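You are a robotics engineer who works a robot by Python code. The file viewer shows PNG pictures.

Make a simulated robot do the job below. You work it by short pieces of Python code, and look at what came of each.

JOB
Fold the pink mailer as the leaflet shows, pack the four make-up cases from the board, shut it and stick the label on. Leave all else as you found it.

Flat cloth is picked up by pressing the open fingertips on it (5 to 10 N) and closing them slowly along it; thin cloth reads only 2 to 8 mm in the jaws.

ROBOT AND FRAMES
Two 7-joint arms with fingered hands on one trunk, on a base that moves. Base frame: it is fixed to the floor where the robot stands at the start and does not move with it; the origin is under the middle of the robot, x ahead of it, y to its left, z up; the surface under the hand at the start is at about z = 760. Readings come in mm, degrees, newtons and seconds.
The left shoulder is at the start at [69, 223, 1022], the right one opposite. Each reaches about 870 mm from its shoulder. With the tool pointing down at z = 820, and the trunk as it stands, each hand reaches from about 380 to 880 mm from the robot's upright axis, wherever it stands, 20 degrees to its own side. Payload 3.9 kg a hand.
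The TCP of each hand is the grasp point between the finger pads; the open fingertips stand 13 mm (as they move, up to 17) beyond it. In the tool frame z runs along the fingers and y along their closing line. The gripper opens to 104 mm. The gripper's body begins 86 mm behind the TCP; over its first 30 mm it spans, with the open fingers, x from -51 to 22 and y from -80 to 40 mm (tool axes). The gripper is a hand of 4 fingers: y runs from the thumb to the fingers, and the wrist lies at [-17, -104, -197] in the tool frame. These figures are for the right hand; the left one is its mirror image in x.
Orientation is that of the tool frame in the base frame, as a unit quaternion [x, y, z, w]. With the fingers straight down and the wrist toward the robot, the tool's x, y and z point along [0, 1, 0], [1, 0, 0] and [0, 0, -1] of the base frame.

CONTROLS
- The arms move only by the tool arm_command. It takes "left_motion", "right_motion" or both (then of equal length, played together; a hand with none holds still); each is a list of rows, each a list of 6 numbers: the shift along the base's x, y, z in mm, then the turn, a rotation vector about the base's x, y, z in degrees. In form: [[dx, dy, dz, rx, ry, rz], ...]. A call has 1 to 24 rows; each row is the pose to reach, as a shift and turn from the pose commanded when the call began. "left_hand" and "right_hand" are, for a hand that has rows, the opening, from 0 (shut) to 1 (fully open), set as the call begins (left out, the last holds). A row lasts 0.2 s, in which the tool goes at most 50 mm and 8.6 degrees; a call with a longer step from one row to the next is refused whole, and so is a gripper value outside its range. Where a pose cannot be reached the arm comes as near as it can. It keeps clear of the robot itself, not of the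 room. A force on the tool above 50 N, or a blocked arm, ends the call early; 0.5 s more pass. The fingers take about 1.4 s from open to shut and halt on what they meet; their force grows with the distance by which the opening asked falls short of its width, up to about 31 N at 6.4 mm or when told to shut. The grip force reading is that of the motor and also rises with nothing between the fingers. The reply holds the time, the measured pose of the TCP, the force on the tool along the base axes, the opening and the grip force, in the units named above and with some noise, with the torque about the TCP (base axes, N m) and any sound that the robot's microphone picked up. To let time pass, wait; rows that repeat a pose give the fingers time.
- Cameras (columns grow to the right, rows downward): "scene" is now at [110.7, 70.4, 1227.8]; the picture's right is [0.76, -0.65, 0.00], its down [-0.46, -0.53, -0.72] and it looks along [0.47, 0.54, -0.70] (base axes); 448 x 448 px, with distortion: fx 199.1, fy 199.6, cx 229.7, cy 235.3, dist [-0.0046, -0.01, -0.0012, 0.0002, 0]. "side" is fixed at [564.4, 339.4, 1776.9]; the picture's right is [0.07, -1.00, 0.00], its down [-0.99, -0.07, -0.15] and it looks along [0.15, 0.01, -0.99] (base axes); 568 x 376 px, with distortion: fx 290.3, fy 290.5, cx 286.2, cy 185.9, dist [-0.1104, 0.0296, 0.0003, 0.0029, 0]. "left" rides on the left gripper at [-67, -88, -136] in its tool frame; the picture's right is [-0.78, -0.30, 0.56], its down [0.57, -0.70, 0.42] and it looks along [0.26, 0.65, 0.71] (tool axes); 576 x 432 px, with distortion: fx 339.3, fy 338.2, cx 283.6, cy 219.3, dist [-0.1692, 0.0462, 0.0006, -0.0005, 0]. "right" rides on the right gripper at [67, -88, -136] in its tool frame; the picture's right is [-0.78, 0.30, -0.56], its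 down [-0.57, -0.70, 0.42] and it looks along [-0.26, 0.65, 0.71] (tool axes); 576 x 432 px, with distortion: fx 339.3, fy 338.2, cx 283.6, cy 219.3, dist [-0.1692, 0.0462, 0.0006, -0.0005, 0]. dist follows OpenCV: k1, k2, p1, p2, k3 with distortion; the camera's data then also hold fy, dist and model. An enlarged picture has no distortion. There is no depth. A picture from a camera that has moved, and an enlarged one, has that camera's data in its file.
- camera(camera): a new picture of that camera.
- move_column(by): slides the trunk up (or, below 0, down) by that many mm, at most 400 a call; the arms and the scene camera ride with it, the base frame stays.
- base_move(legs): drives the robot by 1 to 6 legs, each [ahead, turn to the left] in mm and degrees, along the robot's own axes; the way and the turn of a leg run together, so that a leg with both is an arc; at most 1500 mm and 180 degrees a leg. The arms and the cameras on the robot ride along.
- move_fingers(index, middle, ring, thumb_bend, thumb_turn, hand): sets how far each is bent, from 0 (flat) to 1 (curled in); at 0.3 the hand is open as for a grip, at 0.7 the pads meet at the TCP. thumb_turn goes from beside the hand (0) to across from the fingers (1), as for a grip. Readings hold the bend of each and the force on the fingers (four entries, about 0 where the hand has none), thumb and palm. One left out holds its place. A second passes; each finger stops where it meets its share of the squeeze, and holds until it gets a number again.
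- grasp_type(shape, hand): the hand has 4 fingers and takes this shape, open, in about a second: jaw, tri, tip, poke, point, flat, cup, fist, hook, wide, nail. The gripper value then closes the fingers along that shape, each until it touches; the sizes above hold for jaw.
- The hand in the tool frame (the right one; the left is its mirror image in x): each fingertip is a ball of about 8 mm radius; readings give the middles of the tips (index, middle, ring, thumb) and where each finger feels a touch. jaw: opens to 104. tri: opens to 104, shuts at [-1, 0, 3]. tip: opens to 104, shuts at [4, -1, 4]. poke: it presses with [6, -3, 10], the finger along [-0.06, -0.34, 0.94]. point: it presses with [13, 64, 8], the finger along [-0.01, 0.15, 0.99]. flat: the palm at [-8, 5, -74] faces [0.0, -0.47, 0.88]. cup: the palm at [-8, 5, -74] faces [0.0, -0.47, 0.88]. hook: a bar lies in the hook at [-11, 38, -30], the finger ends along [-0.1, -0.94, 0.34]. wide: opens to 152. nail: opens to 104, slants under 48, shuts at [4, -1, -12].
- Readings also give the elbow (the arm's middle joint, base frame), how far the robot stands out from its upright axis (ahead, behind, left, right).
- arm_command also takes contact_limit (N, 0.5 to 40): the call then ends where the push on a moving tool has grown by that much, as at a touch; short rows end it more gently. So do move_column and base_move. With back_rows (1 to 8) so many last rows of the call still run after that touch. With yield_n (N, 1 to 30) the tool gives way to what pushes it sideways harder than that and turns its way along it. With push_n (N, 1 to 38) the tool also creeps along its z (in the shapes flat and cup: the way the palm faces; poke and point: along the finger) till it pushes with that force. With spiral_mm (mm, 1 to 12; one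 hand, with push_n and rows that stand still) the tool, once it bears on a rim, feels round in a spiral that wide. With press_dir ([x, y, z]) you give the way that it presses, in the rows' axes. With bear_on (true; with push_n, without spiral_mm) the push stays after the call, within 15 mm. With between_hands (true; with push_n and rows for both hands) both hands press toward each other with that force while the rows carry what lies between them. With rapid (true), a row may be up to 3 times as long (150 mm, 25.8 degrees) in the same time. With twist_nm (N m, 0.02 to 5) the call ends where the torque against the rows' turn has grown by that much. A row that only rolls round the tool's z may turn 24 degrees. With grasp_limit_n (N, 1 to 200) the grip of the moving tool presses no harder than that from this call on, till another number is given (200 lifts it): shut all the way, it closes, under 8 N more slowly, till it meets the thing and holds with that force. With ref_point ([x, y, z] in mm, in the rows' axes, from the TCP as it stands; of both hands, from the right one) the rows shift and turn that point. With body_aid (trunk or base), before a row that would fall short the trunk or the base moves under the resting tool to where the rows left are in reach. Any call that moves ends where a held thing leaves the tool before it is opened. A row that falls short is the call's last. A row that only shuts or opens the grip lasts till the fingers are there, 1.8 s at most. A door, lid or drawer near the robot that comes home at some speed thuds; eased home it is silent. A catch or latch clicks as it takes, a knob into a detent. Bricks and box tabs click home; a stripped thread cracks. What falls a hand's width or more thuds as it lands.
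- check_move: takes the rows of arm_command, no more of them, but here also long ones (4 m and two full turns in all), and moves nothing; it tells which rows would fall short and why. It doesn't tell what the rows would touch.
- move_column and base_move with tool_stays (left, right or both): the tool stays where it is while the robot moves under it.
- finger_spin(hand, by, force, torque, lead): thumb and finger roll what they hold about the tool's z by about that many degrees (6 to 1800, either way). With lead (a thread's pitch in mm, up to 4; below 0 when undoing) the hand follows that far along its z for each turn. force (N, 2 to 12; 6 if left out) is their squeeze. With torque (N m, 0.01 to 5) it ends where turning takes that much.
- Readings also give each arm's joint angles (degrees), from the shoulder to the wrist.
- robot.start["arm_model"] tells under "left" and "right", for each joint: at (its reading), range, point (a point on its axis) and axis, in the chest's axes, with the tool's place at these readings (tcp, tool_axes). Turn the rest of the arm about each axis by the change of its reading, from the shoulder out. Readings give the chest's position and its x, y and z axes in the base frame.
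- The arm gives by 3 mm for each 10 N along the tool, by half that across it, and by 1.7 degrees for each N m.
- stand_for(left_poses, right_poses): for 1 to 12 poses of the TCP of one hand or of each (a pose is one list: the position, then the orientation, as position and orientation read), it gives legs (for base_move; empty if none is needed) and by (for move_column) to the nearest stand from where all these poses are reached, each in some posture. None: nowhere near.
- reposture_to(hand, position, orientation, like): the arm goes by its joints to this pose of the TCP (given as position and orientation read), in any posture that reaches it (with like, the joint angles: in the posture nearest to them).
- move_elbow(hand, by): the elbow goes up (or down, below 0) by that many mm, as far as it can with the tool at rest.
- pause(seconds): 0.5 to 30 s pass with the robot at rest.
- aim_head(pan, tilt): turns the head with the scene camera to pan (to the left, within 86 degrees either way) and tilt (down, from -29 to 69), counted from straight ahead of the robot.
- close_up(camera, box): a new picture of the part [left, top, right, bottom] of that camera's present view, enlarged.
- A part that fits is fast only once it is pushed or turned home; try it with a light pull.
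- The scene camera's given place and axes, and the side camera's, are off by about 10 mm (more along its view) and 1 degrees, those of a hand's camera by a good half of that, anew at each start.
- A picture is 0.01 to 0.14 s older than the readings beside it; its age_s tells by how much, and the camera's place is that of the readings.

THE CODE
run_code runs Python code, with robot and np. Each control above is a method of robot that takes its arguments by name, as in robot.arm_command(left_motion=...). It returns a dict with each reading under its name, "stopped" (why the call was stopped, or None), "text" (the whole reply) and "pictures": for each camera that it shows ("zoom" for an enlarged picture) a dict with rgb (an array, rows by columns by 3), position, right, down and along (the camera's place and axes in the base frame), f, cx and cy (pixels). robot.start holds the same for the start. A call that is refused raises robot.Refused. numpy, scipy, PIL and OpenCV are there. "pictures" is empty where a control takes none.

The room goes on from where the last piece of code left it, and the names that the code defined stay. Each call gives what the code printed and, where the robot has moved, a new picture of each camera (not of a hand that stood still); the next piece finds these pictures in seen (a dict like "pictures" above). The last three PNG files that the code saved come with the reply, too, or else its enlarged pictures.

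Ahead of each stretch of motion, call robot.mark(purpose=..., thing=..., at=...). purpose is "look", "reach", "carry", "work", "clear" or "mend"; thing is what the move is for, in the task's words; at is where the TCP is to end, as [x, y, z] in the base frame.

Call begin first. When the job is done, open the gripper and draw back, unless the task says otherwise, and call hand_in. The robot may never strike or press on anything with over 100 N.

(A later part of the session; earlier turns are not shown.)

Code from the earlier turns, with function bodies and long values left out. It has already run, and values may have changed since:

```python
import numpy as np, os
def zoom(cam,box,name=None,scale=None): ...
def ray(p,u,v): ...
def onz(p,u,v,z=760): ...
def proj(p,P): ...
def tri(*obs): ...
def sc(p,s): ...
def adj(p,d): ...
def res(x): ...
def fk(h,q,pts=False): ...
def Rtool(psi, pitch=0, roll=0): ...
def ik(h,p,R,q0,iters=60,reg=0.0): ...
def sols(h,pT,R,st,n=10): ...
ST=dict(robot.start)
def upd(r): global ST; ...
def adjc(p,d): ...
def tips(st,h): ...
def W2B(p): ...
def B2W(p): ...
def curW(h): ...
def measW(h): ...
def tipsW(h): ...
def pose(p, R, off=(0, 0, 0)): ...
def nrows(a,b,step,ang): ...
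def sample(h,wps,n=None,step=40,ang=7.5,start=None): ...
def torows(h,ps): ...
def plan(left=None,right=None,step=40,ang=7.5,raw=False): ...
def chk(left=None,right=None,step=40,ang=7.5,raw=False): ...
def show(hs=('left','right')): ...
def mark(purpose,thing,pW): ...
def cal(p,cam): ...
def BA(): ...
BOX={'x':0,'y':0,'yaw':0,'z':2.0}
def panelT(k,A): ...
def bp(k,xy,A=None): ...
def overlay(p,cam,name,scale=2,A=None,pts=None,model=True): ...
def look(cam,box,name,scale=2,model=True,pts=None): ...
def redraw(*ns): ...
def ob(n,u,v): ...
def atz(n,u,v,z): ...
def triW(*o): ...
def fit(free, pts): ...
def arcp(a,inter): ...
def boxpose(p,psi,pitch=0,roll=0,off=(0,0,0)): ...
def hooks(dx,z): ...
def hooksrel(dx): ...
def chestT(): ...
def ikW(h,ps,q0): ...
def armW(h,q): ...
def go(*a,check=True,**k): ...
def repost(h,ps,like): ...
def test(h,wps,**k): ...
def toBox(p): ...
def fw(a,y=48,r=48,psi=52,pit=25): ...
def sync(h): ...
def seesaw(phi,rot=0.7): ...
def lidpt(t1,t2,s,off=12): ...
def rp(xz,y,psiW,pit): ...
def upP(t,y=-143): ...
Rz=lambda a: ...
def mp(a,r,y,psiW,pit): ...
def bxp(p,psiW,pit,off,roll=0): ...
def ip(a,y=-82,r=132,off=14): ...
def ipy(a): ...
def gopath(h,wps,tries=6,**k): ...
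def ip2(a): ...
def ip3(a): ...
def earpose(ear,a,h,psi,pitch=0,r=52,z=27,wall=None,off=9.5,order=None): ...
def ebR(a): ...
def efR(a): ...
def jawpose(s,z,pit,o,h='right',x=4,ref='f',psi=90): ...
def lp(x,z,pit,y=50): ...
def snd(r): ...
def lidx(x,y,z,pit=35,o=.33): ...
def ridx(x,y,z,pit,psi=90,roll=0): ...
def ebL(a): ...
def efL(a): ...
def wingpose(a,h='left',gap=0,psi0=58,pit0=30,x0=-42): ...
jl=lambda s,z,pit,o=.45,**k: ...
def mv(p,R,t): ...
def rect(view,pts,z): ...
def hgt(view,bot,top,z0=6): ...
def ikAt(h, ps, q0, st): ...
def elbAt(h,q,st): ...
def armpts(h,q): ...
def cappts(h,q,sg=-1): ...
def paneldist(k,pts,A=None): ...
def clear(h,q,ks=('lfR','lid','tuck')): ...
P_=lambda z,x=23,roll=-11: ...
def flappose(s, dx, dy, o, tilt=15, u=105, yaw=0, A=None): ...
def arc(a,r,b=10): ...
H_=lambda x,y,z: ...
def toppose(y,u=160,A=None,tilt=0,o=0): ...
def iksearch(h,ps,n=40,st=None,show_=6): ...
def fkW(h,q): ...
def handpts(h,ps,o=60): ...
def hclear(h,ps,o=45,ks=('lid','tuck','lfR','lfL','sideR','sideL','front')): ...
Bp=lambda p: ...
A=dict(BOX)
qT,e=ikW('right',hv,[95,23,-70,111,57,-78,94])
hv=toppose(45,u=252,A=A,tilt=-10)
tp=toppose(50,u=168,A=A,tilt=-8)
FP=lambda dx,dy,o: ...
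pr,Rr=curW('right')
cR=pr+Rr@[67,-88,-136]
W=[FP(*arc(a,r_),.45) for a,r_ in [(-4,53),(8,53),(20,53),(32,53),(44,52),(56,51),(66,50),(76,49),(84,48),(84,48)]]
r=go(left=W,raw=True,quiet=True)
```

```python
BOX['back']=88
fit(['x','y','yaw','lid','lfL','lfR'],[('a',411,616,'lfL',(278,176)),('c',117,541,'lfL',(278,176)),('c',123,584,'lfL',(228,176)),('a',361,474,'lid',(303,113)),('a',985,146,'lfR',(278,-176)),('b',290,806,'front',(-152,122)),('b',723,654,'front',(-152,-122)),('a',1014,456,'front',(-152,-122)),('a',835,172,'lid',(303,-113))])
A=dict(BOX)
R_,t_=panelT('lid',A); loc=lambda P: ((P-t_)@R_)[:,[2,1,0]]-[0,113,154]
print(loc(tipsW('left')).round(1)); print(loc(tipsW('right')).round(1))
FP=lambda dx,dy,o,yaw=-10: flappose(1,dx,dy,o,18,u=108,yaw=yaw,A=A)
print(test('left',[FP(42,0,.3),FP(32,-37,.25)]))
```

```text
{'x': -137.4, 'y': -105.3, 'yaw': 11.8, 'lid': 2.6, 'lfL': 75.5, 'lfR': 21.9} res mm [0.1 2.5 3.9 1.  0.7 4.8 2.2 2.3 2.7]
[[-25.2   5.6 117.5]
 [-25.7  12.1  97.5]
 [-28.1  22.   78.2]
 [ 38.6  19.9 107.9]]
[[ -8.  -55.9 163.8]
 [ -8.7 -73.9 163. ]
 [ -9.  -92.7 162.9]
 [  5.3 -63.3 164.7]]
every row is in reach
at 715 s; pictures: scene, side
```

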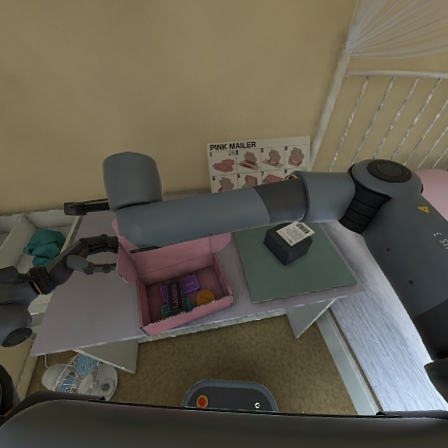

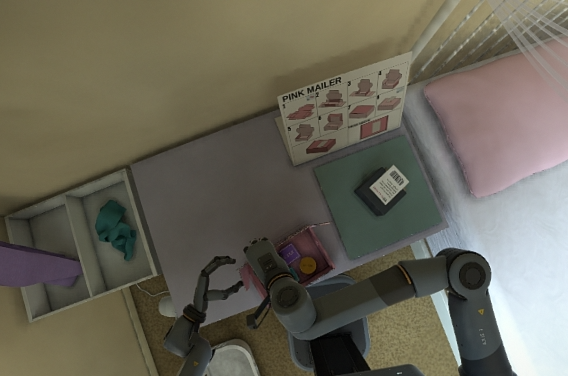

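```python
W=[FP(42,12,.38),FP(45,3,.38),FP(46,-7,.38),FP(45,-17,.38)]
r=go(left=W,raw=True,left_hand=0.38,grasp_limit_n=12,quiet=True); print(r['stopped']); print(loc(tipsW('left')).round(1),r['left_finger forces'])
W=[FP(41,-24,.25),FP(37,-31,.25),FP(34,-36,.25),FP(34,-36,.25),FP(34,-36,.25)]
r=go(left=W,raw=True,left_hand=0.25,quiet=True); print(r['stopped']); print(loc(tipsW('left')).round(1)); show()
BOX['lfL']=150
look('right',None,'c',1.6,True)
look('side',[200,200,340,310],'a',2,True)
look('scene',[80,160,270,340],'b',2,True)
```

```text
>> ['left_touch: [-, -, -, [-4.5, -38.0, 12.3]]', 'right_touch: [[6.6, -1.8, 4.1], [-11.3, -0.5, 2.1], [-30.1, -1.6, 0.5], [0.2, -4.0, 2.6]]']
None
[[-10.6 -29.6 115.3]
 [-10.2 -23.5  96.9]
 [-11.3 -12.8  77.5]
 [ 50.  -16.  108. ]] [0.1, 0.0, 0.0, 0.0, 1.5, 0.0]
>> ['left_mean force: [1.84, 4.76, 0.38]', 'left_touch: [[-9.4, 11.4, 3.6], [11.2, 10.7, 3.9], -, [-1.3, -10.0, 4.2]]', 'right_mean force: [-0.84, -4.77, 0.22]', 'right_touch: [[7.9, -1.9, 3.6], [-12.0, -2.3, 1.8], [-29.4, -1.9, -0.8], [-0.7, -4.6, 3.1]]']
None
[[ -5.5 -41.1 115.9]
 [ -7.7 -34.9  97.9]
 [ -9.8 -25.6  79.8]
 [ 26.2 -30.7 109.1]]
left W [-83.4 -11.6 184.5] cmd [-84.6 -16.6 184.2] F [ 5.5  5.2 -0.3] w 23.0 ff [6.4, 1.3, 0.0, 0.0, 1.7, 0.0] q [  73.  119. -124.  141.   70.   31.   74.] elb [-402.7  302.4  480.8]
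   tipsW [[-66.6, -17.1, 191.4], [-65.5, -10.5, 173.4], [-65.2, -0.9, 155.4], [-99.6, -13.4, 184.3]] bend [0.63, 0.64, 0.63, 0.61, 1.0]
right W [-64.7 -37.9 243. ] cmd [-62.8 -38.4 243.5] F [-4.4 -4.5  0.9] w 0.0 ff [17.6, 4.8, 4.5, 0.0, 31.3, 0.0] q [ 91.  19. -76. 106.  53. -77.  93.] elb [-226.2 -443.1  416.8]
   tipsW [[-63.2, -30.1, 239.8], [-59.7, -47.9, 239.1], [-57.1, -67.2, 238.8], [-74.4, -38.8, 240.2]] bend [0.7, 0.71, 0.71, 0.69, 1.0]
at 719 s; pictures: scene, left, side, c.png, a.png, b.png
```

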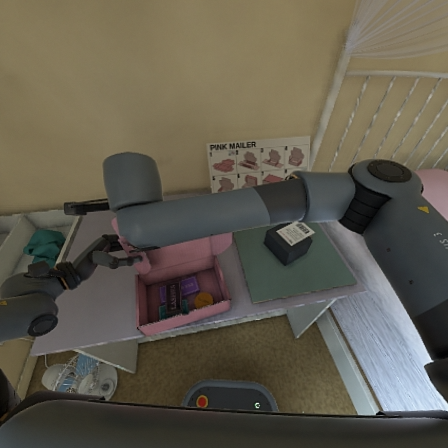

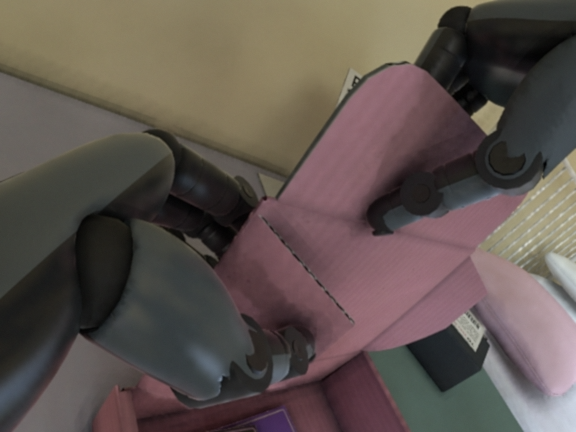

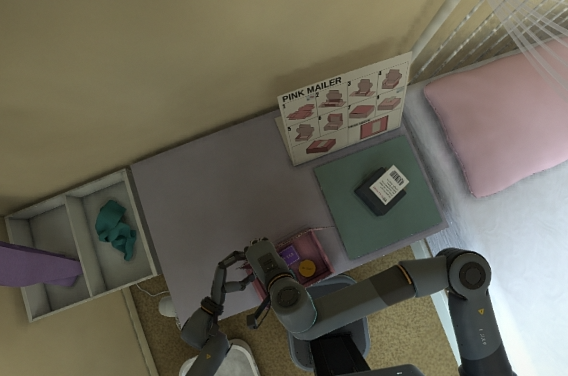

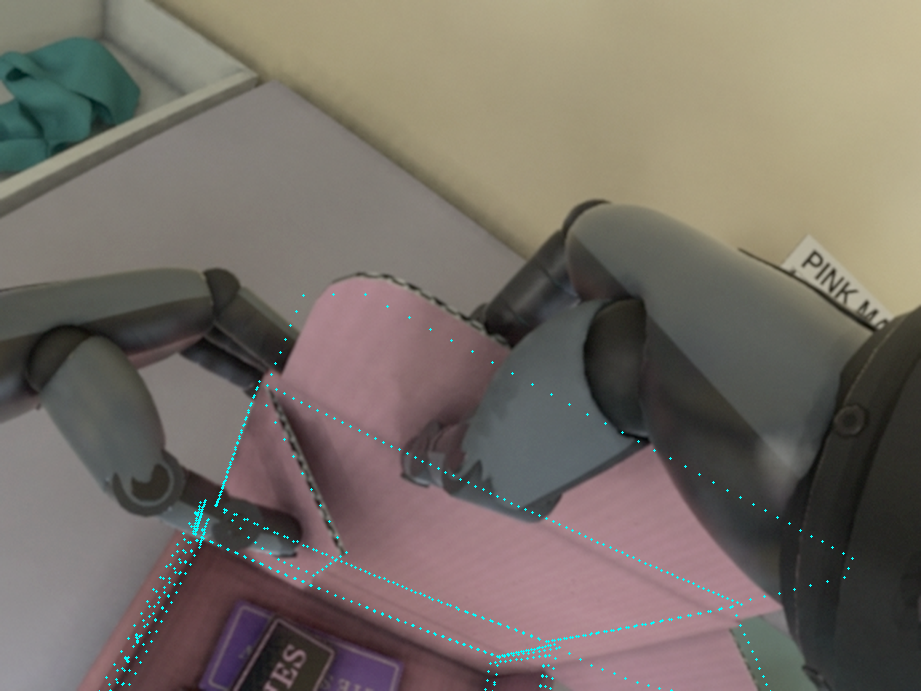

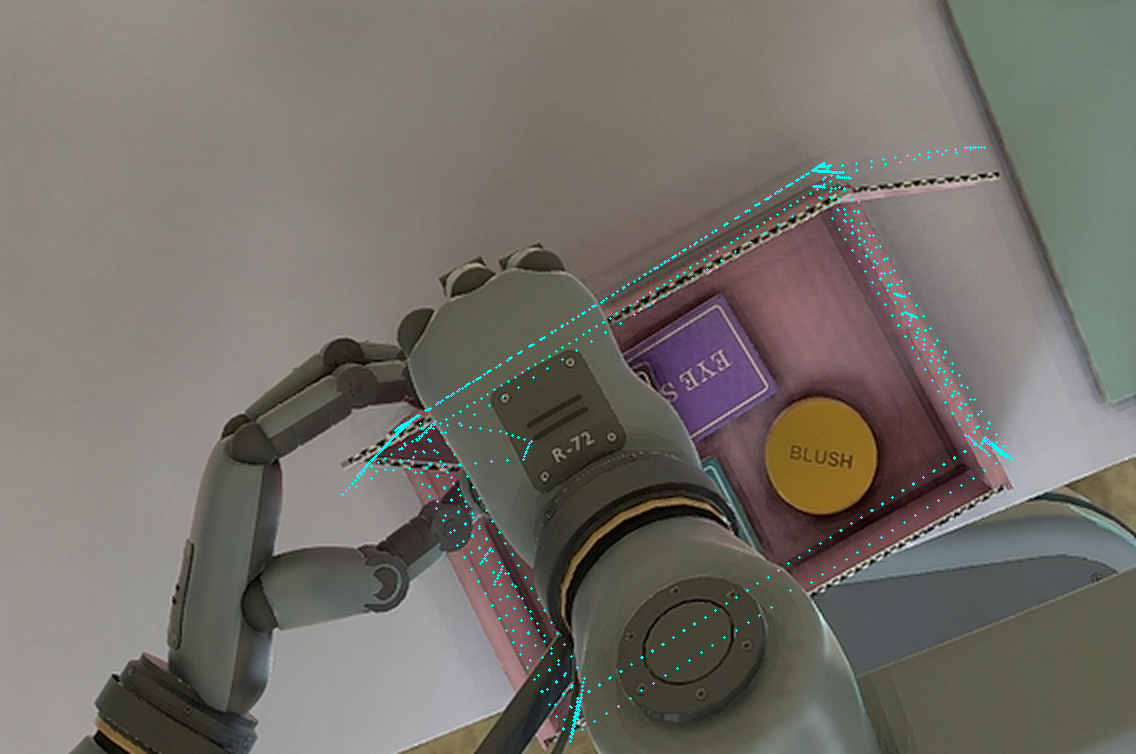

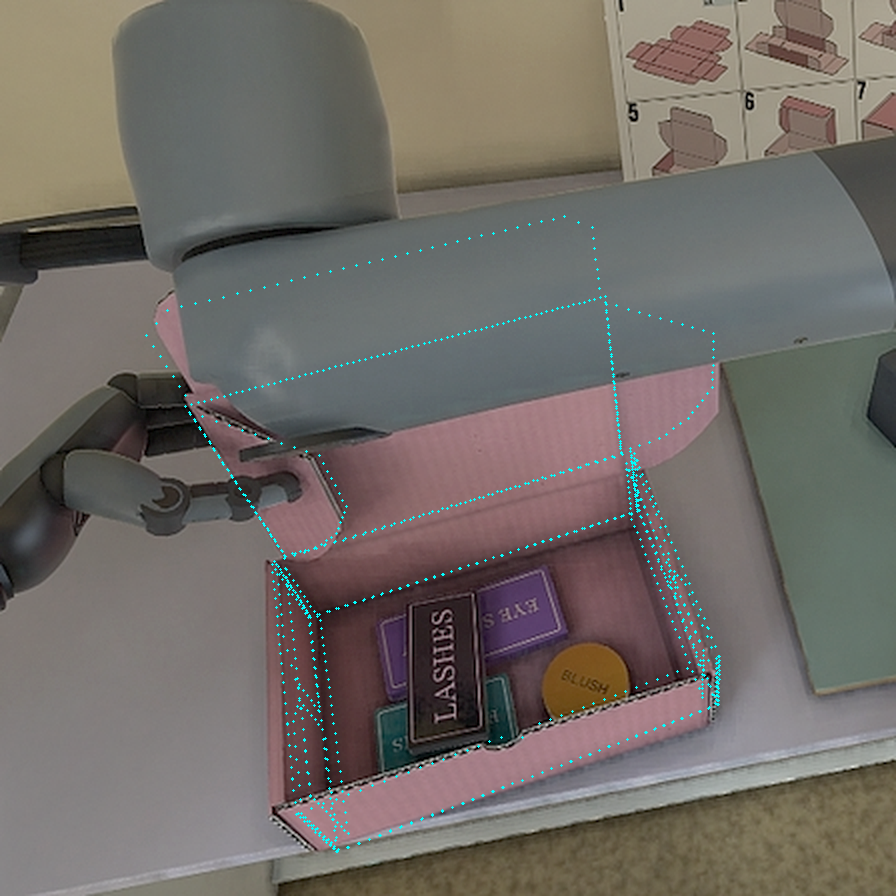

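```python
look('left',None,'d',1.6,False)
fit(['x','y','yaw','lid','lfL','lfR'],[('c',346,556,'lfL',(278,176)),('d',567,518,'lfL',(278,176)),('c',272,390,'lid',(303,113)),('d',412,339,'lid',(303,113)),('a',378,460,'lid',(303,113)),('a',999,175,'lfR',(278,-176)),('b',274,811,'front',(-152,122)),('b',712,675,'front',(-152,-122)),('a',1012,487,'front',(-152,-122)),('a',848,190,'lid',(303,-113))])
```

```text
{'x': -141.9, 'y': -103.8, 'yaw': 8.4, 'lid': 2.5, 'lfL': 148.2, 'lfR': 21.8} res mm [1.2 2.8 2.5 0.7 6.5 2.  3.8 1.8 1.9 5.2]
at 719 s; pictures: d.png
```

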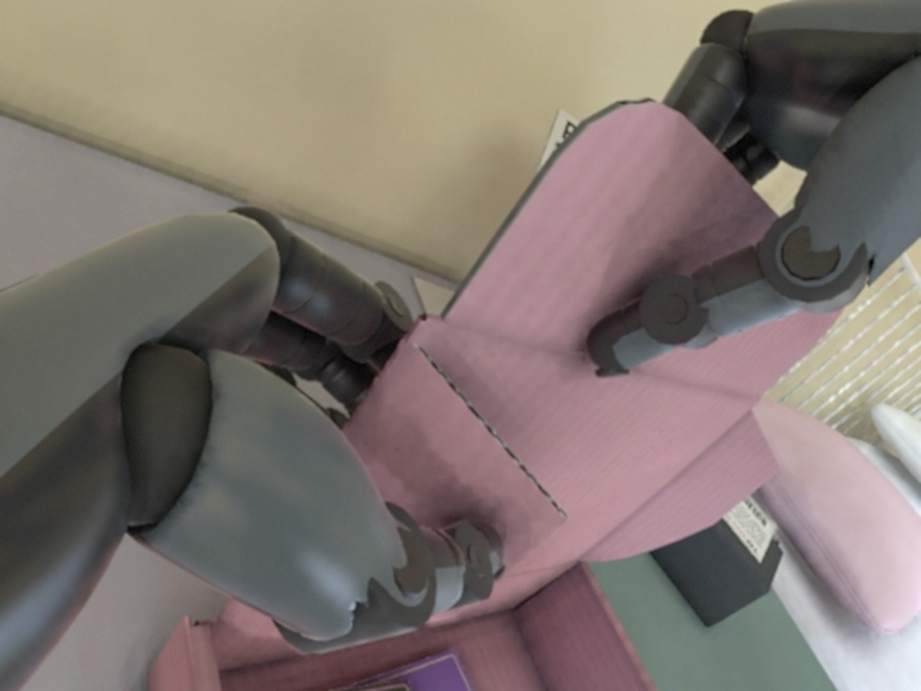

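```python
ex=Rz(8.4)@np.array([1.,0,0]); ey_=Rz(8.4)@np.array([0,1.,0])
pl,Rl=curW('left'); pr,Rr=curW('right')
pl=pl+ex*5+ey_*2
r=go(left=[(pl,Rl)]*4,raw=True,left_hand=0.195,quiet=True); print(r['stopped'],r['left_finger forces'],r['left_gripper_width'],r['left_contact_force'])
look('right',[100,150,350,400],'c',1.6,False)
dv=np.array([36,-2.,0])
mark('carry','pink mailer, back onto the desk',pl+dv)
ts=[.1,.3,.55,.8,.95,1]
r=go(left=[(pl+dv*t,Rl) for t in ts],right=[(pr+dv*t,Rr) for t in ts],raw=True,quiet=True); print(r['stopped']); show()
BOX.update(x=BOX['x']+36,y=BOX['y']-2,lfL=156)
look('right',None,'c',1.6,True)
look('side',[200,190,340,300],'a',2,True)
look('scene',[80,160,270,340],'b',2,True)
```

```text
>> ['left_mean force: [2.4, 1.34, 0.3]', 'left_touch: [[-9.3, 9.3, 5.4], [10.8, 7.9, 4.5], -, [-0.4, -10.8, 5.0]]', 'right_mean force: [-2.07, -1.31, -0.02]', 'right_touch: [[6.8, -1.7, 4.0], [-11.8, -2.2, 2.0], [-29.7, -2.0, -0.8], [-0.1, -5.1, 2.4]]']
None [2.5, 0.4, 0.0, 0.1, 1.4, 0.0] 17.0 [0.8, 2.6, 0.3]
>> ['left_touch: [[-9.6, 10.6, 5.1], -, -, [-0.2, -13.5, 5.9]]', 'right_touch: [[7.3, -1.7, 3.9], [-10.8, -2.1, 2.1], [-29.5, -2.4, -1.3], [0.2, -3.5, 2.1]]']
None
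left W [-43.6 -13.6 183.5] cmd [-43.9 -15.9 184.2] F [0.4 0.9 0.7] w 19.3 ff [1.9, 0.1, 0.1, 0.0, 1.4, 0.1] q [  74.  113. -121.  134.   73.   31.   77.] elb [-372.2  297.8  478.4]
   tipsW [[-27.1, -20.3, 189.5], [-27.5, -13.1, 172.4], [-23.5, -3.4, 154.7], [-64.8, -17.1, 181.5]] bend [0.63, 0.64, 0.61, 0.6, 1.0]
right W [-26.4 -40.6 242.9] cmd [-26.8 -40.4 243.5] F [-1.8 -0.6  0.5] w 0.0 ff [18.2, 5.6, 4.3, 0.1, 29.1, 0.0] q [ 91.  18. -76.  99.  54. -74.  88.] elb [-221.1 -435.1  415.3]
   tipsW [[-24.9, -32.8, 239.7], [-21.5, -50.6, 239.0], [-18.9, -69.9, 238.8], [-36.1, -41.4, 240.1]] bend [0.7, 0.71, 0.71, 0.69, 1.0]
at 722 s; pictures: scene, right, left, side, c.png, a.png, b.png
```

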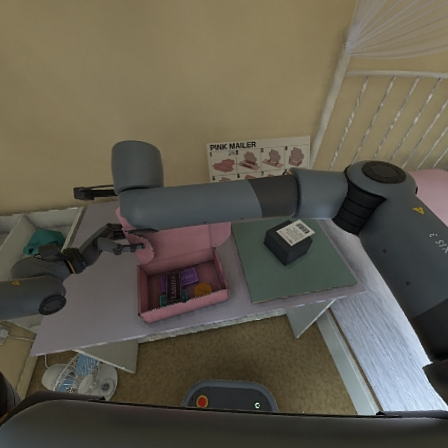

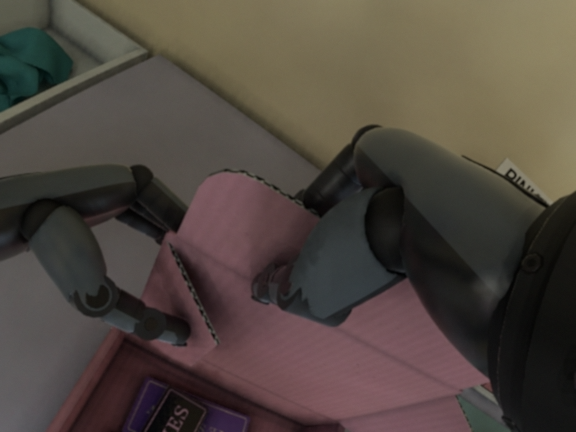

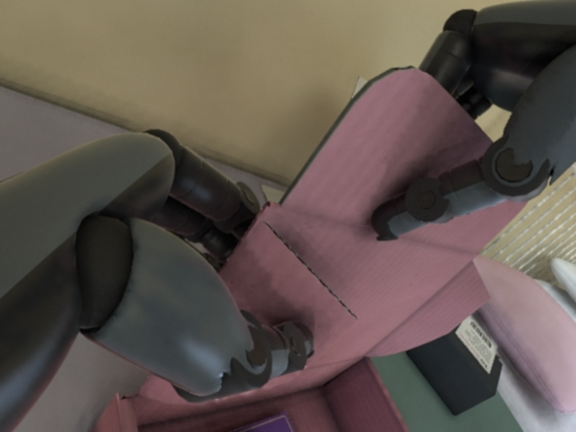

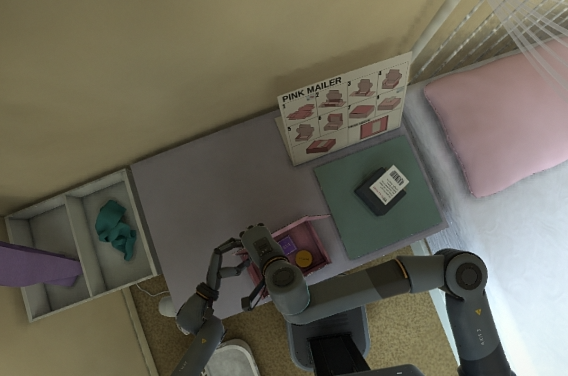

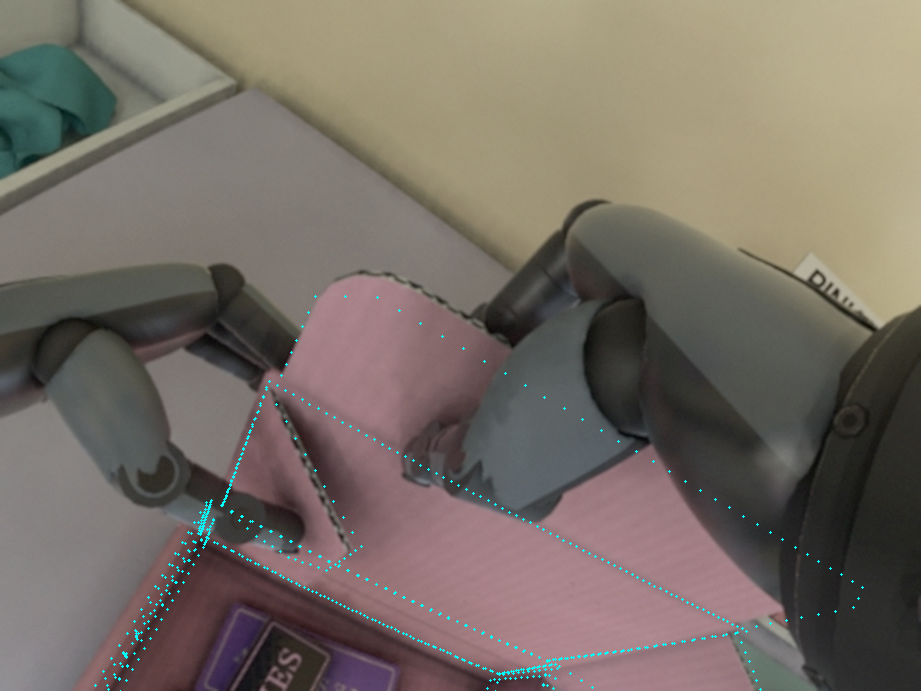

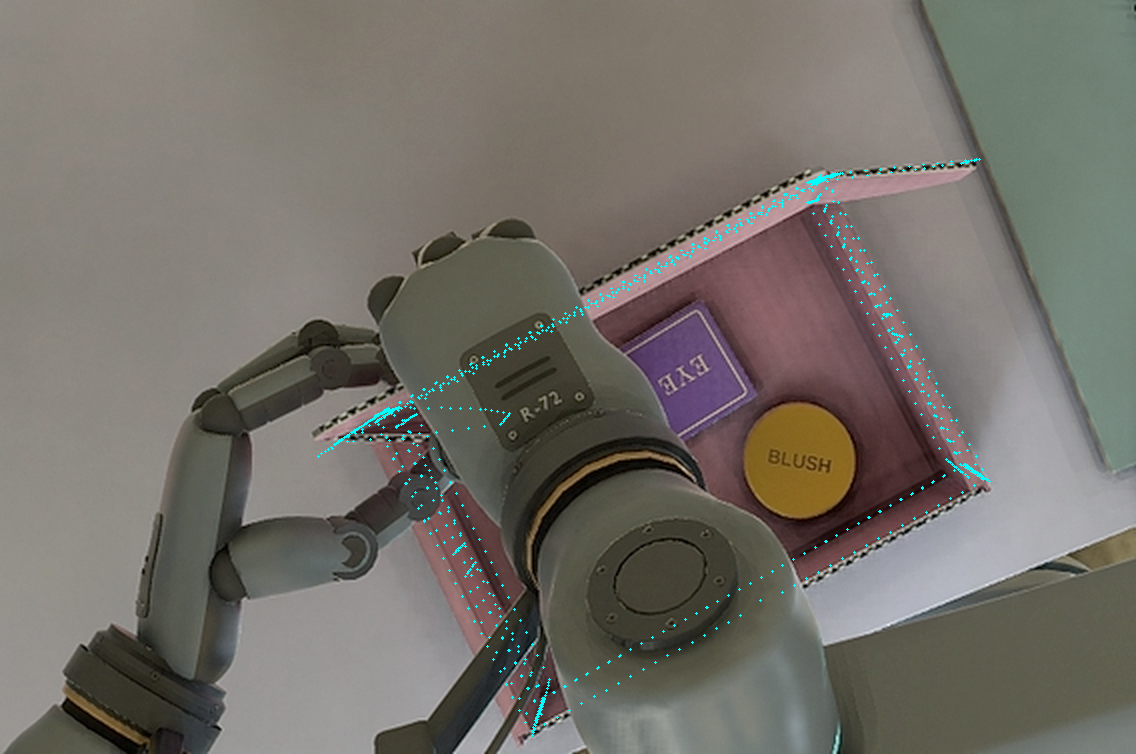

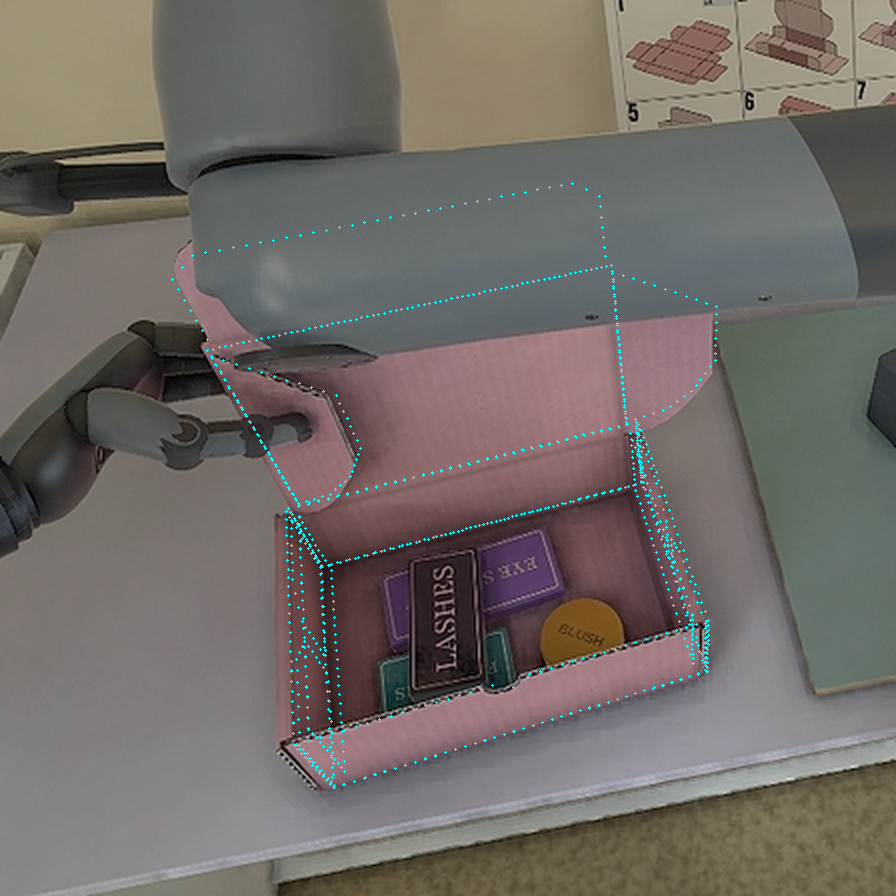

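```python
pl,Rl=curW('left')
mark('work','left lid flap',pl)
r=go(left=[(pl+ex*2,Rl)]*5,raw=True,left_hand=0.12,quiet=True); print(r['stopped'],r['left_finger forces'],r['left_gripper_width'],r['left_contact_force'],r['left_fingertips'])
look('right',None,'c',1.6,False); look('left',None,'d',1.6,False)
BOX.update(y=BOX['y']+2)
A=dict(BOX)
FP=lambda dx,dy,o,yaw=-7: flappose(1,dx,dy,o,18,u=108,yaw=yaw,A=A)
mark('clear','left lid flap',FP(45,45,.45)[0])
W=[FP(42,-30,.45),FP(45,-20,.45),FP(46,-5,.45),FP(45,15,.45),FP(45,35,.45),FP(45,45,.45)]
r=go(left=W,raw=True,left_hand=0.45,quiet=True); print(r['stopped']); show()
BOX['lfL']=90
look('right',None,'e',1.6,True)
look('side',[200,190,340,300],'a',2,True)
```

```text
>> ['left_mean force: [2.76, 1.17, 0.17]', 'left_touch: [[-8.1, 5.9, 5.1], [10.2, 4.2, 4.5], -, [1.3, -6.4, 2.6]]', 'right_mean force: [-2.76, -1.19, 0.02]', 'right_touch: [[6.8, -1.4, 3.0], [-10.9, -1.5, 1.8], [-29.3, -0.8, -0.9], [0.2, -5.1, 3.2]]']
None [2.9, 0.6, 0.0, 0.0, 1.4, 0.0] 10.2 [2.0, 0.6, -1.1] [[-7.4, 12.5, 4.7], [11.2, 10.4, 4.6], [31.3, 18.0, -0.1], [-0.1, -13.4, 2.0]]
>> ['right_touch: [[6.9, -0.6, 3.8], [-11.1, -2.2, 2.3], [-30.3, -1.7, -1.3], [-0.4, -3.9, 2.7]]']
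None
left W [-61.7  63.  184.4] cmd [-61.7  63.  184.4] F [ 0.1 -0.1  0. ] w 47.8 ff [0.0, 0.0, 0.0, 0.0, 0.0, 0.0] q [  66.  120. -121.  126.   51.   41.   95.] elb [-400.8  300.9  485.8]
   tipsW [[-30.5, 56.1, 193.2], [-29.7, 63.9, 173.8], [-30.0, 73.9, 153.6], [-95.6, 59.8, 183.1]] bend [0.52, 0.52, 0.52, 0.5, 1.0]
right W [-25.9 -39.7 242.8] cmd [-26.8 -40.4 243.5] F [-0.4  0.6  0.2] w 0.0 ff [18.9, 6.4, 3.7, 0.1, 29.2, 0.0] q [ 91.  18. -76.  99.  54. -74.  88.] elb [-221.1 -435.1  415.3]
   tipsW [[-24.4, -31.9, 239.6], [-21.0, -49.8, 238.9], [-18.4, -69.0, 238.7], [-35.7, -40.6, 240.0]] bend [0.7, 0.71, 0.71, 0.69, 1.0]
at 726 s; pictures: scene, left, side, d.png, e.png, a.png
```

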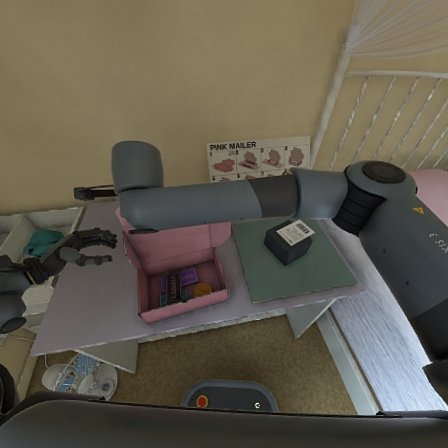

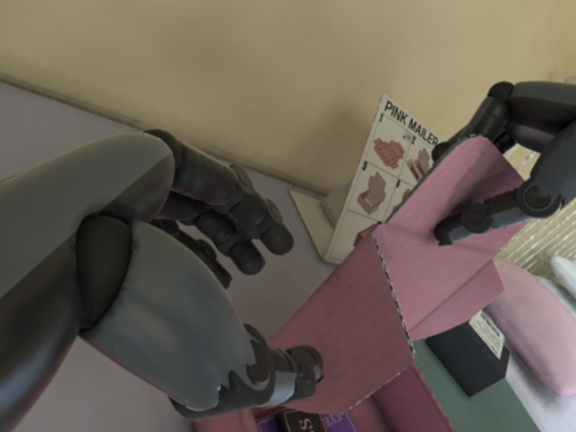

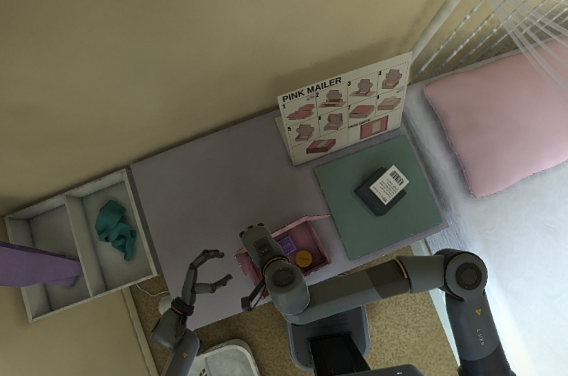

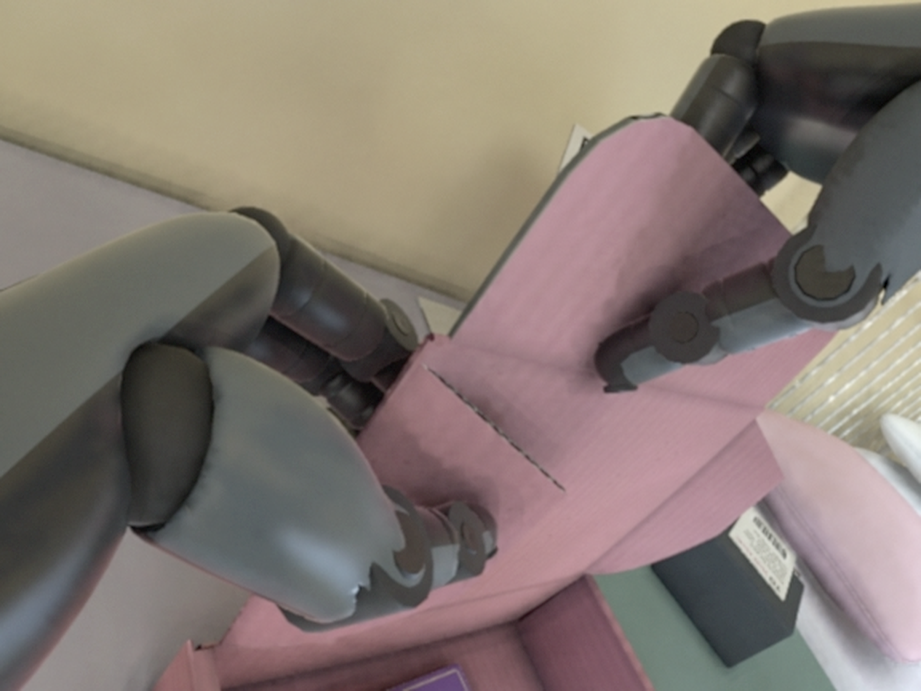

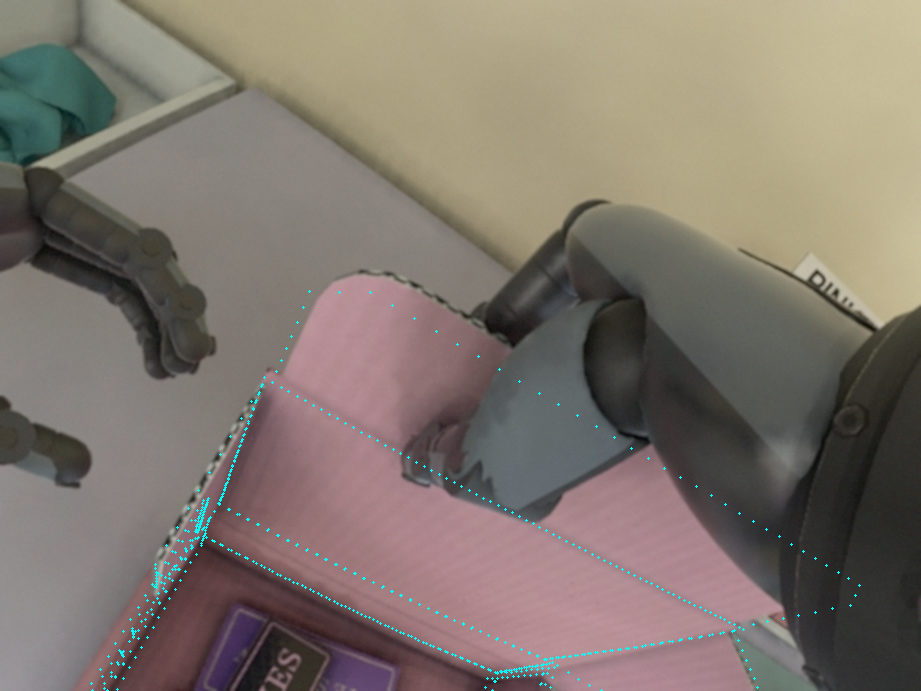

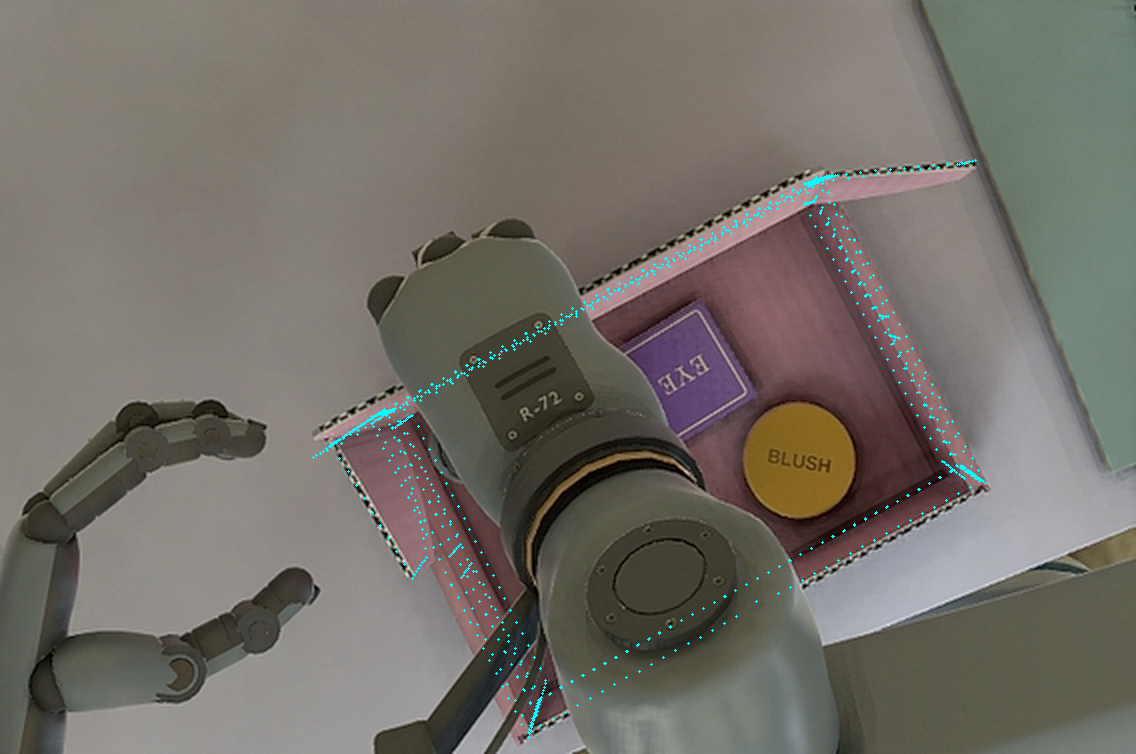

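```python
fit(['x','y','yaw','lid','lfL','lfR','tuck'],[('a',411,577,'lfL',(278,176)),('e',158,556,'lfL',(278,176)),('e',267,372,'lid',(308,113)),('a',976,162,'lfR',(278,-176)),('a',521,743,'front',(-152,122)),('a',989,485,'front',(-152,-122)),('a',822,180,'lid',(303,-113)),('a',330,423,'tuck',(372,96)),('e',358,271,'tuck',(372,96))])
A=dict(BOX)
FR=lambda dx,dy,o,yaw=0,tilt=18: flappose(-1,dx,dy,o,tilt,u=108,yaw=yaw,A=A)
def trace(h,wps,o=45,step=36,q=None,ks=('lid','tuck','lfR','lfL')):
    d=plan(**{h:wps},step=step)[h]; q=np.array(ST[h+'_joint angles']) if q is None else q
    for w in d:
        q,e=ikW(h,w,q); hc=hclear(h,w,o,ks); print(toBox(w[0]).round(),round(e,1),q.round(),armpts(h,q)[0][3].round(),list(hc.values()))
    print(test(h,wps,step=step)); return d,q
Rw=[toppose(-20,172,A,-14),toppose(-110,178,A,-30),toppose(-190,175,A,-52),FR(-15,105,.45),FR(-8,58,.45)]
d,qq=trace('right',Rw,32)
for ps in (FR(46,6,.45),FR(30,-36,.15)):
    qq,e=ikW('right',ps,qq);print(e,qq.round())
```

```text
{'x': -109.3, 'y': -102.2, 'yaw': 8.2, 'lid': 0.9, 'lfL': 91.7, 'lfR': 21.7, 'tuck': -2.9} res mm [0.6 1.5 1.6 1.9 1.4 3.2 2.5 1.8 4.2]
[ 88.  15. 245.] 0.0 [ 88.  24. -74. 104.  55. -72.  86.] [-232. -474.  408.] [29, 29, 99, 91]
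[ 86. -19. 247.] 0.0 [ 84.  31. -72. 109.  56. -70.  84.] [-244. -510.  401.] [32, 31, 70, 122]
[ 86. -53. 250.] 0.0 [ 79.  38. -69. 113.  57. -64.  82.] [-263. -549.  389.] [32, 31, 44, 154]
[ 86. -87. 252.] 0.1 [ 74.  45. -66. 115.  60. -58.  79.] [-287. -583.  378.] [32, 31, 32, 187]
[  86. -118.  253.] 0.1 [ 69.  51. -63. 116.  65. -51.  75.] [-312. -610.  369.] [33, 30, 34, 218]
[  86. -144.  252.] 0.1 [ 64.  55. -59. 116.  71. -45.  70.] [-335. -629.  360.] [40, 35, 36, 243]
[  86. -170.  251.] 0.1 [ 60.  59. -56. 115.  81. -39.  62.] [-355. -643.  353.] [55, 52, 39, 268]
[  90. -192.  245.] 0.3 [ 56.  60. -53. 112.  93. -35.  52.] [-369. -649.  343.] [74, 74, 40, 291]
[ 106. -203.  222.] 0.3 [ 51.  56. -50. 104. 104. -33.  39.] [-366. -640.  315.] [80, 84, 29, 304]
[ 122. -214.  198.] 0.1 [ 47.  49. -45.  94. 114. -36.  26.] [-362. -622.  282.] [90, 99, 42, 316]
[ 130. -208.  183.] 0.0 [ 44.  44. -43.  89. 118. -37.  21.] [-358. -607.  262.] [84, 99, 43, 309]
[ 125. -174.  184.] 0.0 [ 45.  45. -47.  94. 114. -32.  26.] [-355. -606.  264.] [50, 72, 25, 275]
every row is in reach
0.1062624637654316 [ 48.  53. -60. 111. 101. -16.  44.]
0.17933356410326373 [ 52.  50. -69. 112.  73.  -8.  72.]
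at 726 s; pictures: scene, side
```

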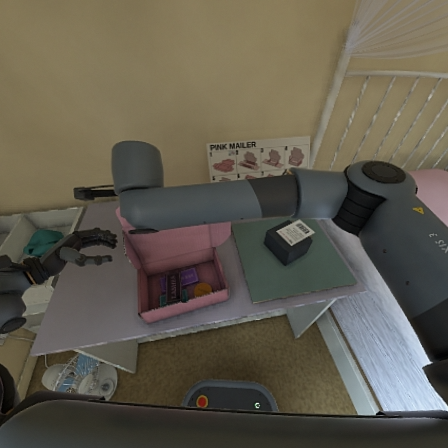

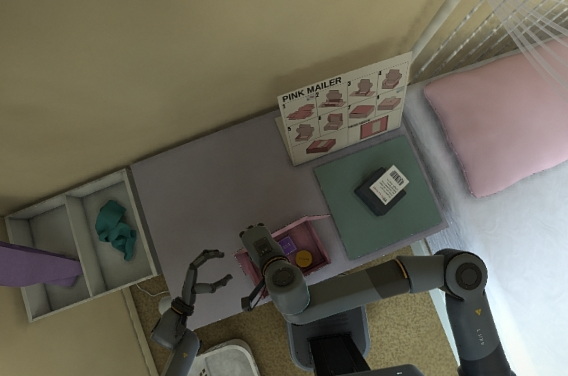

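```python
Lw=[toppose(185,170,A,55),toppose(150,235,A,38),toppose(40,255,A,25),toppose(-45,250,A,18),toppose(-50,170,A,14)]
d2,q2=trace('left',Lw,32)
S=iksearch('left',toppose(-45,250,A,14),40,show_=8)
```

```text
[ 77. 168. 208.] 0.1 [  66.  128. -116.  130.   44.   32.  102.] [-440.  295.  502.] [42, 47, 263, 42]
[ 83. 179. 233.] 0.2 [  64.  134. -108.  133.   36.   25.  111.] [-466.  286.  517.] [56, 58, 276, 57]
[ 87. 178. 258.] 0.2 [ 57. 138. -96. 135.  28.  20. 123.] [-478.  274.  537.] [65, 59, 278, 66]
[ 87. 163. 285.] 0.2 [ 47. 142. -80. 137.  19.  17. 136.] [-480.  254.  567.] [70, 47, 268, 73]
[ 88. 147. 311.] 0.1 [ 40. 146. -66. 135.   3.  18. 157.] [-479.  235.  590.] [80, 44, 259, 84]
[ 88. 113. 317.] 2.6 [ 33. 146. -54. 134.  -6.  15. 171.] [-463.  225.  603.] [72, 34, 230, 76]
[ 88.  80. 323.] 16.0 [ 25. 146. -43. 135.  -2.  12. 171.] [-443.  215.  614.] [74, 30, 202, 79]
[ 88.  46. 329.] 30.9 [ 18. 146. -33. 134.   1.   9. 171.] [-425.  206.  621.] [82, 31, 176, 95]
[ 88.  12. 329.] 42.7 [ 11. 146. -23. 135.   4.   4. 171.] [-406.  198.  625.] [83, 31, 150, 113]
[ 88. -22. 327.] 54.7 [  3. 146. -14. 135.   6.  -1. 171.] [-386.  190.  627.] [82, 31, 125, 137]
[ 88. -46. 314.] 62.5 [ -4. 146.  -6. 135.   8.  -6. 171.] [-366.  183.  625.] [71, 28, 102, 149]
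[ 87. -48. 280.] 60.3 [-12. 146.  -2. 135.   7. -11. 171.] [-346.  179.  620.] [44, 29, 75, 136]
[ 86. -50. 245.] 59.2 [-20. 146.   3. 135.   6. -16. 171.] [-324.  176.  611.] [31, 31, 59, 126]
left hand would fall short: row 7, 8, 9, 10, 11, 12, 13 (row 7: joint 2, 7 at its end (1 is at the shoulder); short by 29.0 mm and 4.0 degrees; the last pose is in reach with the trunk moved by -150.0 mm; with body_aid the robot looks for a place from which the rows are in reach)
   m 27 [  68.   80.  -42.  117. -106.   85. -102.] [-228.  234.  443.]
   m 27 [  70.   81.  -43.  117. -106.   84. -102.] [-229.  234.  447.]
   m 26 [  70.   81.  -44.  118. -105.   84. -102.] [-229.  234.  448.]
   m 26 [106.  88. -86. 118. -97.  69. -98.] [-258.  230.  527.]
   m 15 [ 146.   82. -132.  117.  -87.   53.  -98.] [-292.  200.  603.]
   m 13 [ -44.  134.   60.  110.  -85.   58. -102.] [-297.  206.  565.]
   m 10 [ -56.  132.   74.  109.  -90.   63. -102.] [-287.  215.  545.]
   m 9 [  46.   57.  -23.  135.   53. -106.   87.] [-204.  193.  314.]
at 726 s; pictures: scene, side
```

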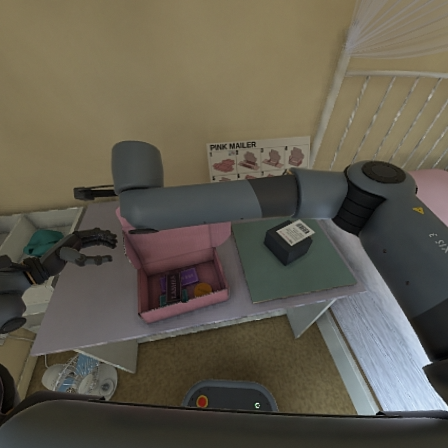

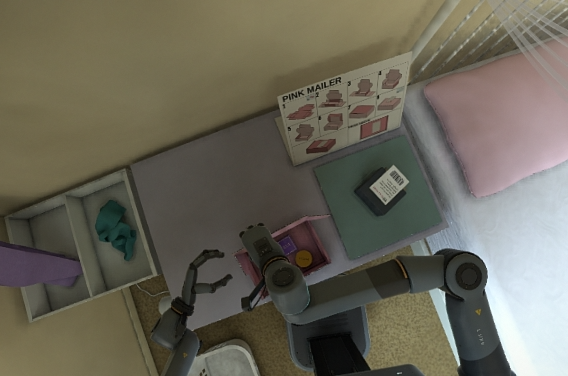

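```python
qL=np.array(ST['left_joint angles'])
def jpath(h,q1,qT,o=32,ks=('lid','tuck','lfR','lfL'),pr=True):
    m=1e9
    for t in np.linspace(0,1,13):
        q=q1+(qT-q1)*t; ps=fkW(h,q); hc=hclear(h,ps,o,ks); m=min(m,min(hc.values()))
        if pr: print('   ',toBox(ps[0]).round(),list(hc.values()),armpts(h,q)[0][5].round())
    return m
for y,tilt in [(-40,0),(-40,14),(-40,25)]:
    hvL=toppose(y,252,A,tilt)
    for seed in ([60,70,-40,135,65,-95,90],[75,90,-70,135,70,-80,95],[70,110,-90,135,60,-70,100]):
        q,e=ikW('left',hvL,seed); q3,e3=ikW('left',toppose(y-5,170,A,tilt),q)
        print(y,tilt,round(e,1),q.round(),armpts('left',q)[0][3].round(),round(e3,1),q3.round(),'clear',jpath('left',qL,q,pr=False))
hvL=toppose(-40,252,A,10); qTL,e=ikW('left',hvL,[70,85,-60,135,70,-85,92]); print(qTL.round(),e); jpath('left',qL,qTL)
```

```text
-40 0 0.0 [  67.   68.  -44.  132.   65. -106.   90.] [-191.  197.  409.] 0.2 [ 59.  68. -53. 135.  53. -99.  94.] clear 0
-40 0 0.0 [ 86.  78. -65. 134.  73. -93.  94.] [-214.  209.  481.] 0.2 [ 79.  76. -73. 136.  60. -88. 100.] clear 0
-40 0 0.0 [ 92.  80. -72. 134.  74. -90.  95.] [-220.  209.  496.] 0.2 [ 84.  77. -79. 137.  61. -85. 102.] clear 0
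-40 14 0.0 [ 55.  76. -35. 137.  65. -92.  94.] [-226.  236.  398.] 0.0 [ 47.  75. -43. 139.  50. -85.  98.] clear 0
-40 14 0.3 [ 81.  89. -63. 139.  72. -77.  99.] [-254.  246.  481.] 0.2 [ 73.  86. -71. 141.  55. -72. 106.] clear 0
-40 14 0.0 [ 84.  90. -67. 139.  72. -76. 100.] [-256.  246.  487.] 0.2 [ 76.  87. -74. 141.  56. -71. 107.] clear 0
-40 25 0.0 [ 44.  82. -26. 141.  65. -78.  98.] [-261.  264.  396.] 0.0 [ 35.  80. -35. 142.  48. -72. 102.] clear 3
-40 25 0.0 [ 76.  97. -62. 143.  69. -63. 104.] [-289.  268.  482.] 0.3 [ 50.  89. -52. 143.  50. -63. 108.] clear 0
-40 25 0.0 [ 75.  97. -61. 143.  69. -63. 104.] [-289.  268.  481.] 0.3 [ 50.  89. -52. 143.  50. -63. 108.] clear 0
[ 75.  83. -55. 137.  71. -85.  97.] 0.09670144428936726
    [ 71. 156. 184.] [29, 49, 251, 29] [-170.  252.  229.]
    [ 92. 126. 179.] [27, 57, 222, 7] [-141.  222.  245.]
    [108.  97. 177.] [10, 43, 196, 12] [-116.  190.  263.]
    [120.  70. 179.] [1, 31, 173, 16] [-96. 156. 284.]
    [129.  44. 184.] [6, 14, 153, 41] [-80. 122. 307.]
    [134.  21. 193.] [11, 10, 131, 25] [-70.  88. 331.]
    [135.   1. 204.] [12, 3, 112, 32] [-65.  55. 356.]
    [134. -15. 219.] [14, 7, 95, 60] [-64.  24. 383.]
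    [129. -28. 236.] [9, 2, 82, 92] [-68.  -6. 410.]
    [122. -38. 256.] [19, 1, 76, 125] [-77. -33. 438.]
    [112. -43. 278.] [40, 9, 81, 143] [-89. -57. 466.]
    [101. -43. 302.] [65, 22, 97, 146] [-105.  -77.  493.]
    [ 88. -40. 327.] [88, 33, 114, 151] [-124.  -94.  520.]
at 726 s; pictures: none, as the robot has not moved
```

```python
pl,Rl=curW('left')
hvL=toppose(-40,262,A,8); qTL,e=ikW('left',hvL,[72,80,-52,136,70,-88,95]); print(qTL.round(),e)
for dp in ([10,20,130],[10,20,170],[20,10,200],[20,40,170]):
    ps=(pl+dp,Rl); q=qL
    for t in (.33,.66,1): q,e=ikW('left',(pl+np.array(dp)*t,Rl),q)
    print(dp,round(e,1),q.round(),armpts('left',q)[0][3].round(),'clear',jpath('left',q,qTL,pr=False),test('left',[ps]))
```

```text
[ 74.  80. -51. 136.  71. -90.  95.] 0.001781619171505809
[10, 20, 130] 0.0 [  65.  135. -104.  128.   32.   41.  126.] [-473.  284.  519.] clear 19 every row is in reach
[10, 20, 170] 0.0 [ 64. 139. -98. 128.  28.  42. 135.] [-487.  277.  527.] clear 28 every row is in reach
[20, 10, 200] 0.1 [ 65. 139. -93. 127.  27.  40. 141.] [-486.  277.  529.] clear 31 every row is in reach
[20, 40, 170] 0.0 [ 64. 137. -98. 123.  27.  44. 136.] [-478.  281.  524.] clear 28 every row is in reach
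at 726 s; pictures: scene, side
```

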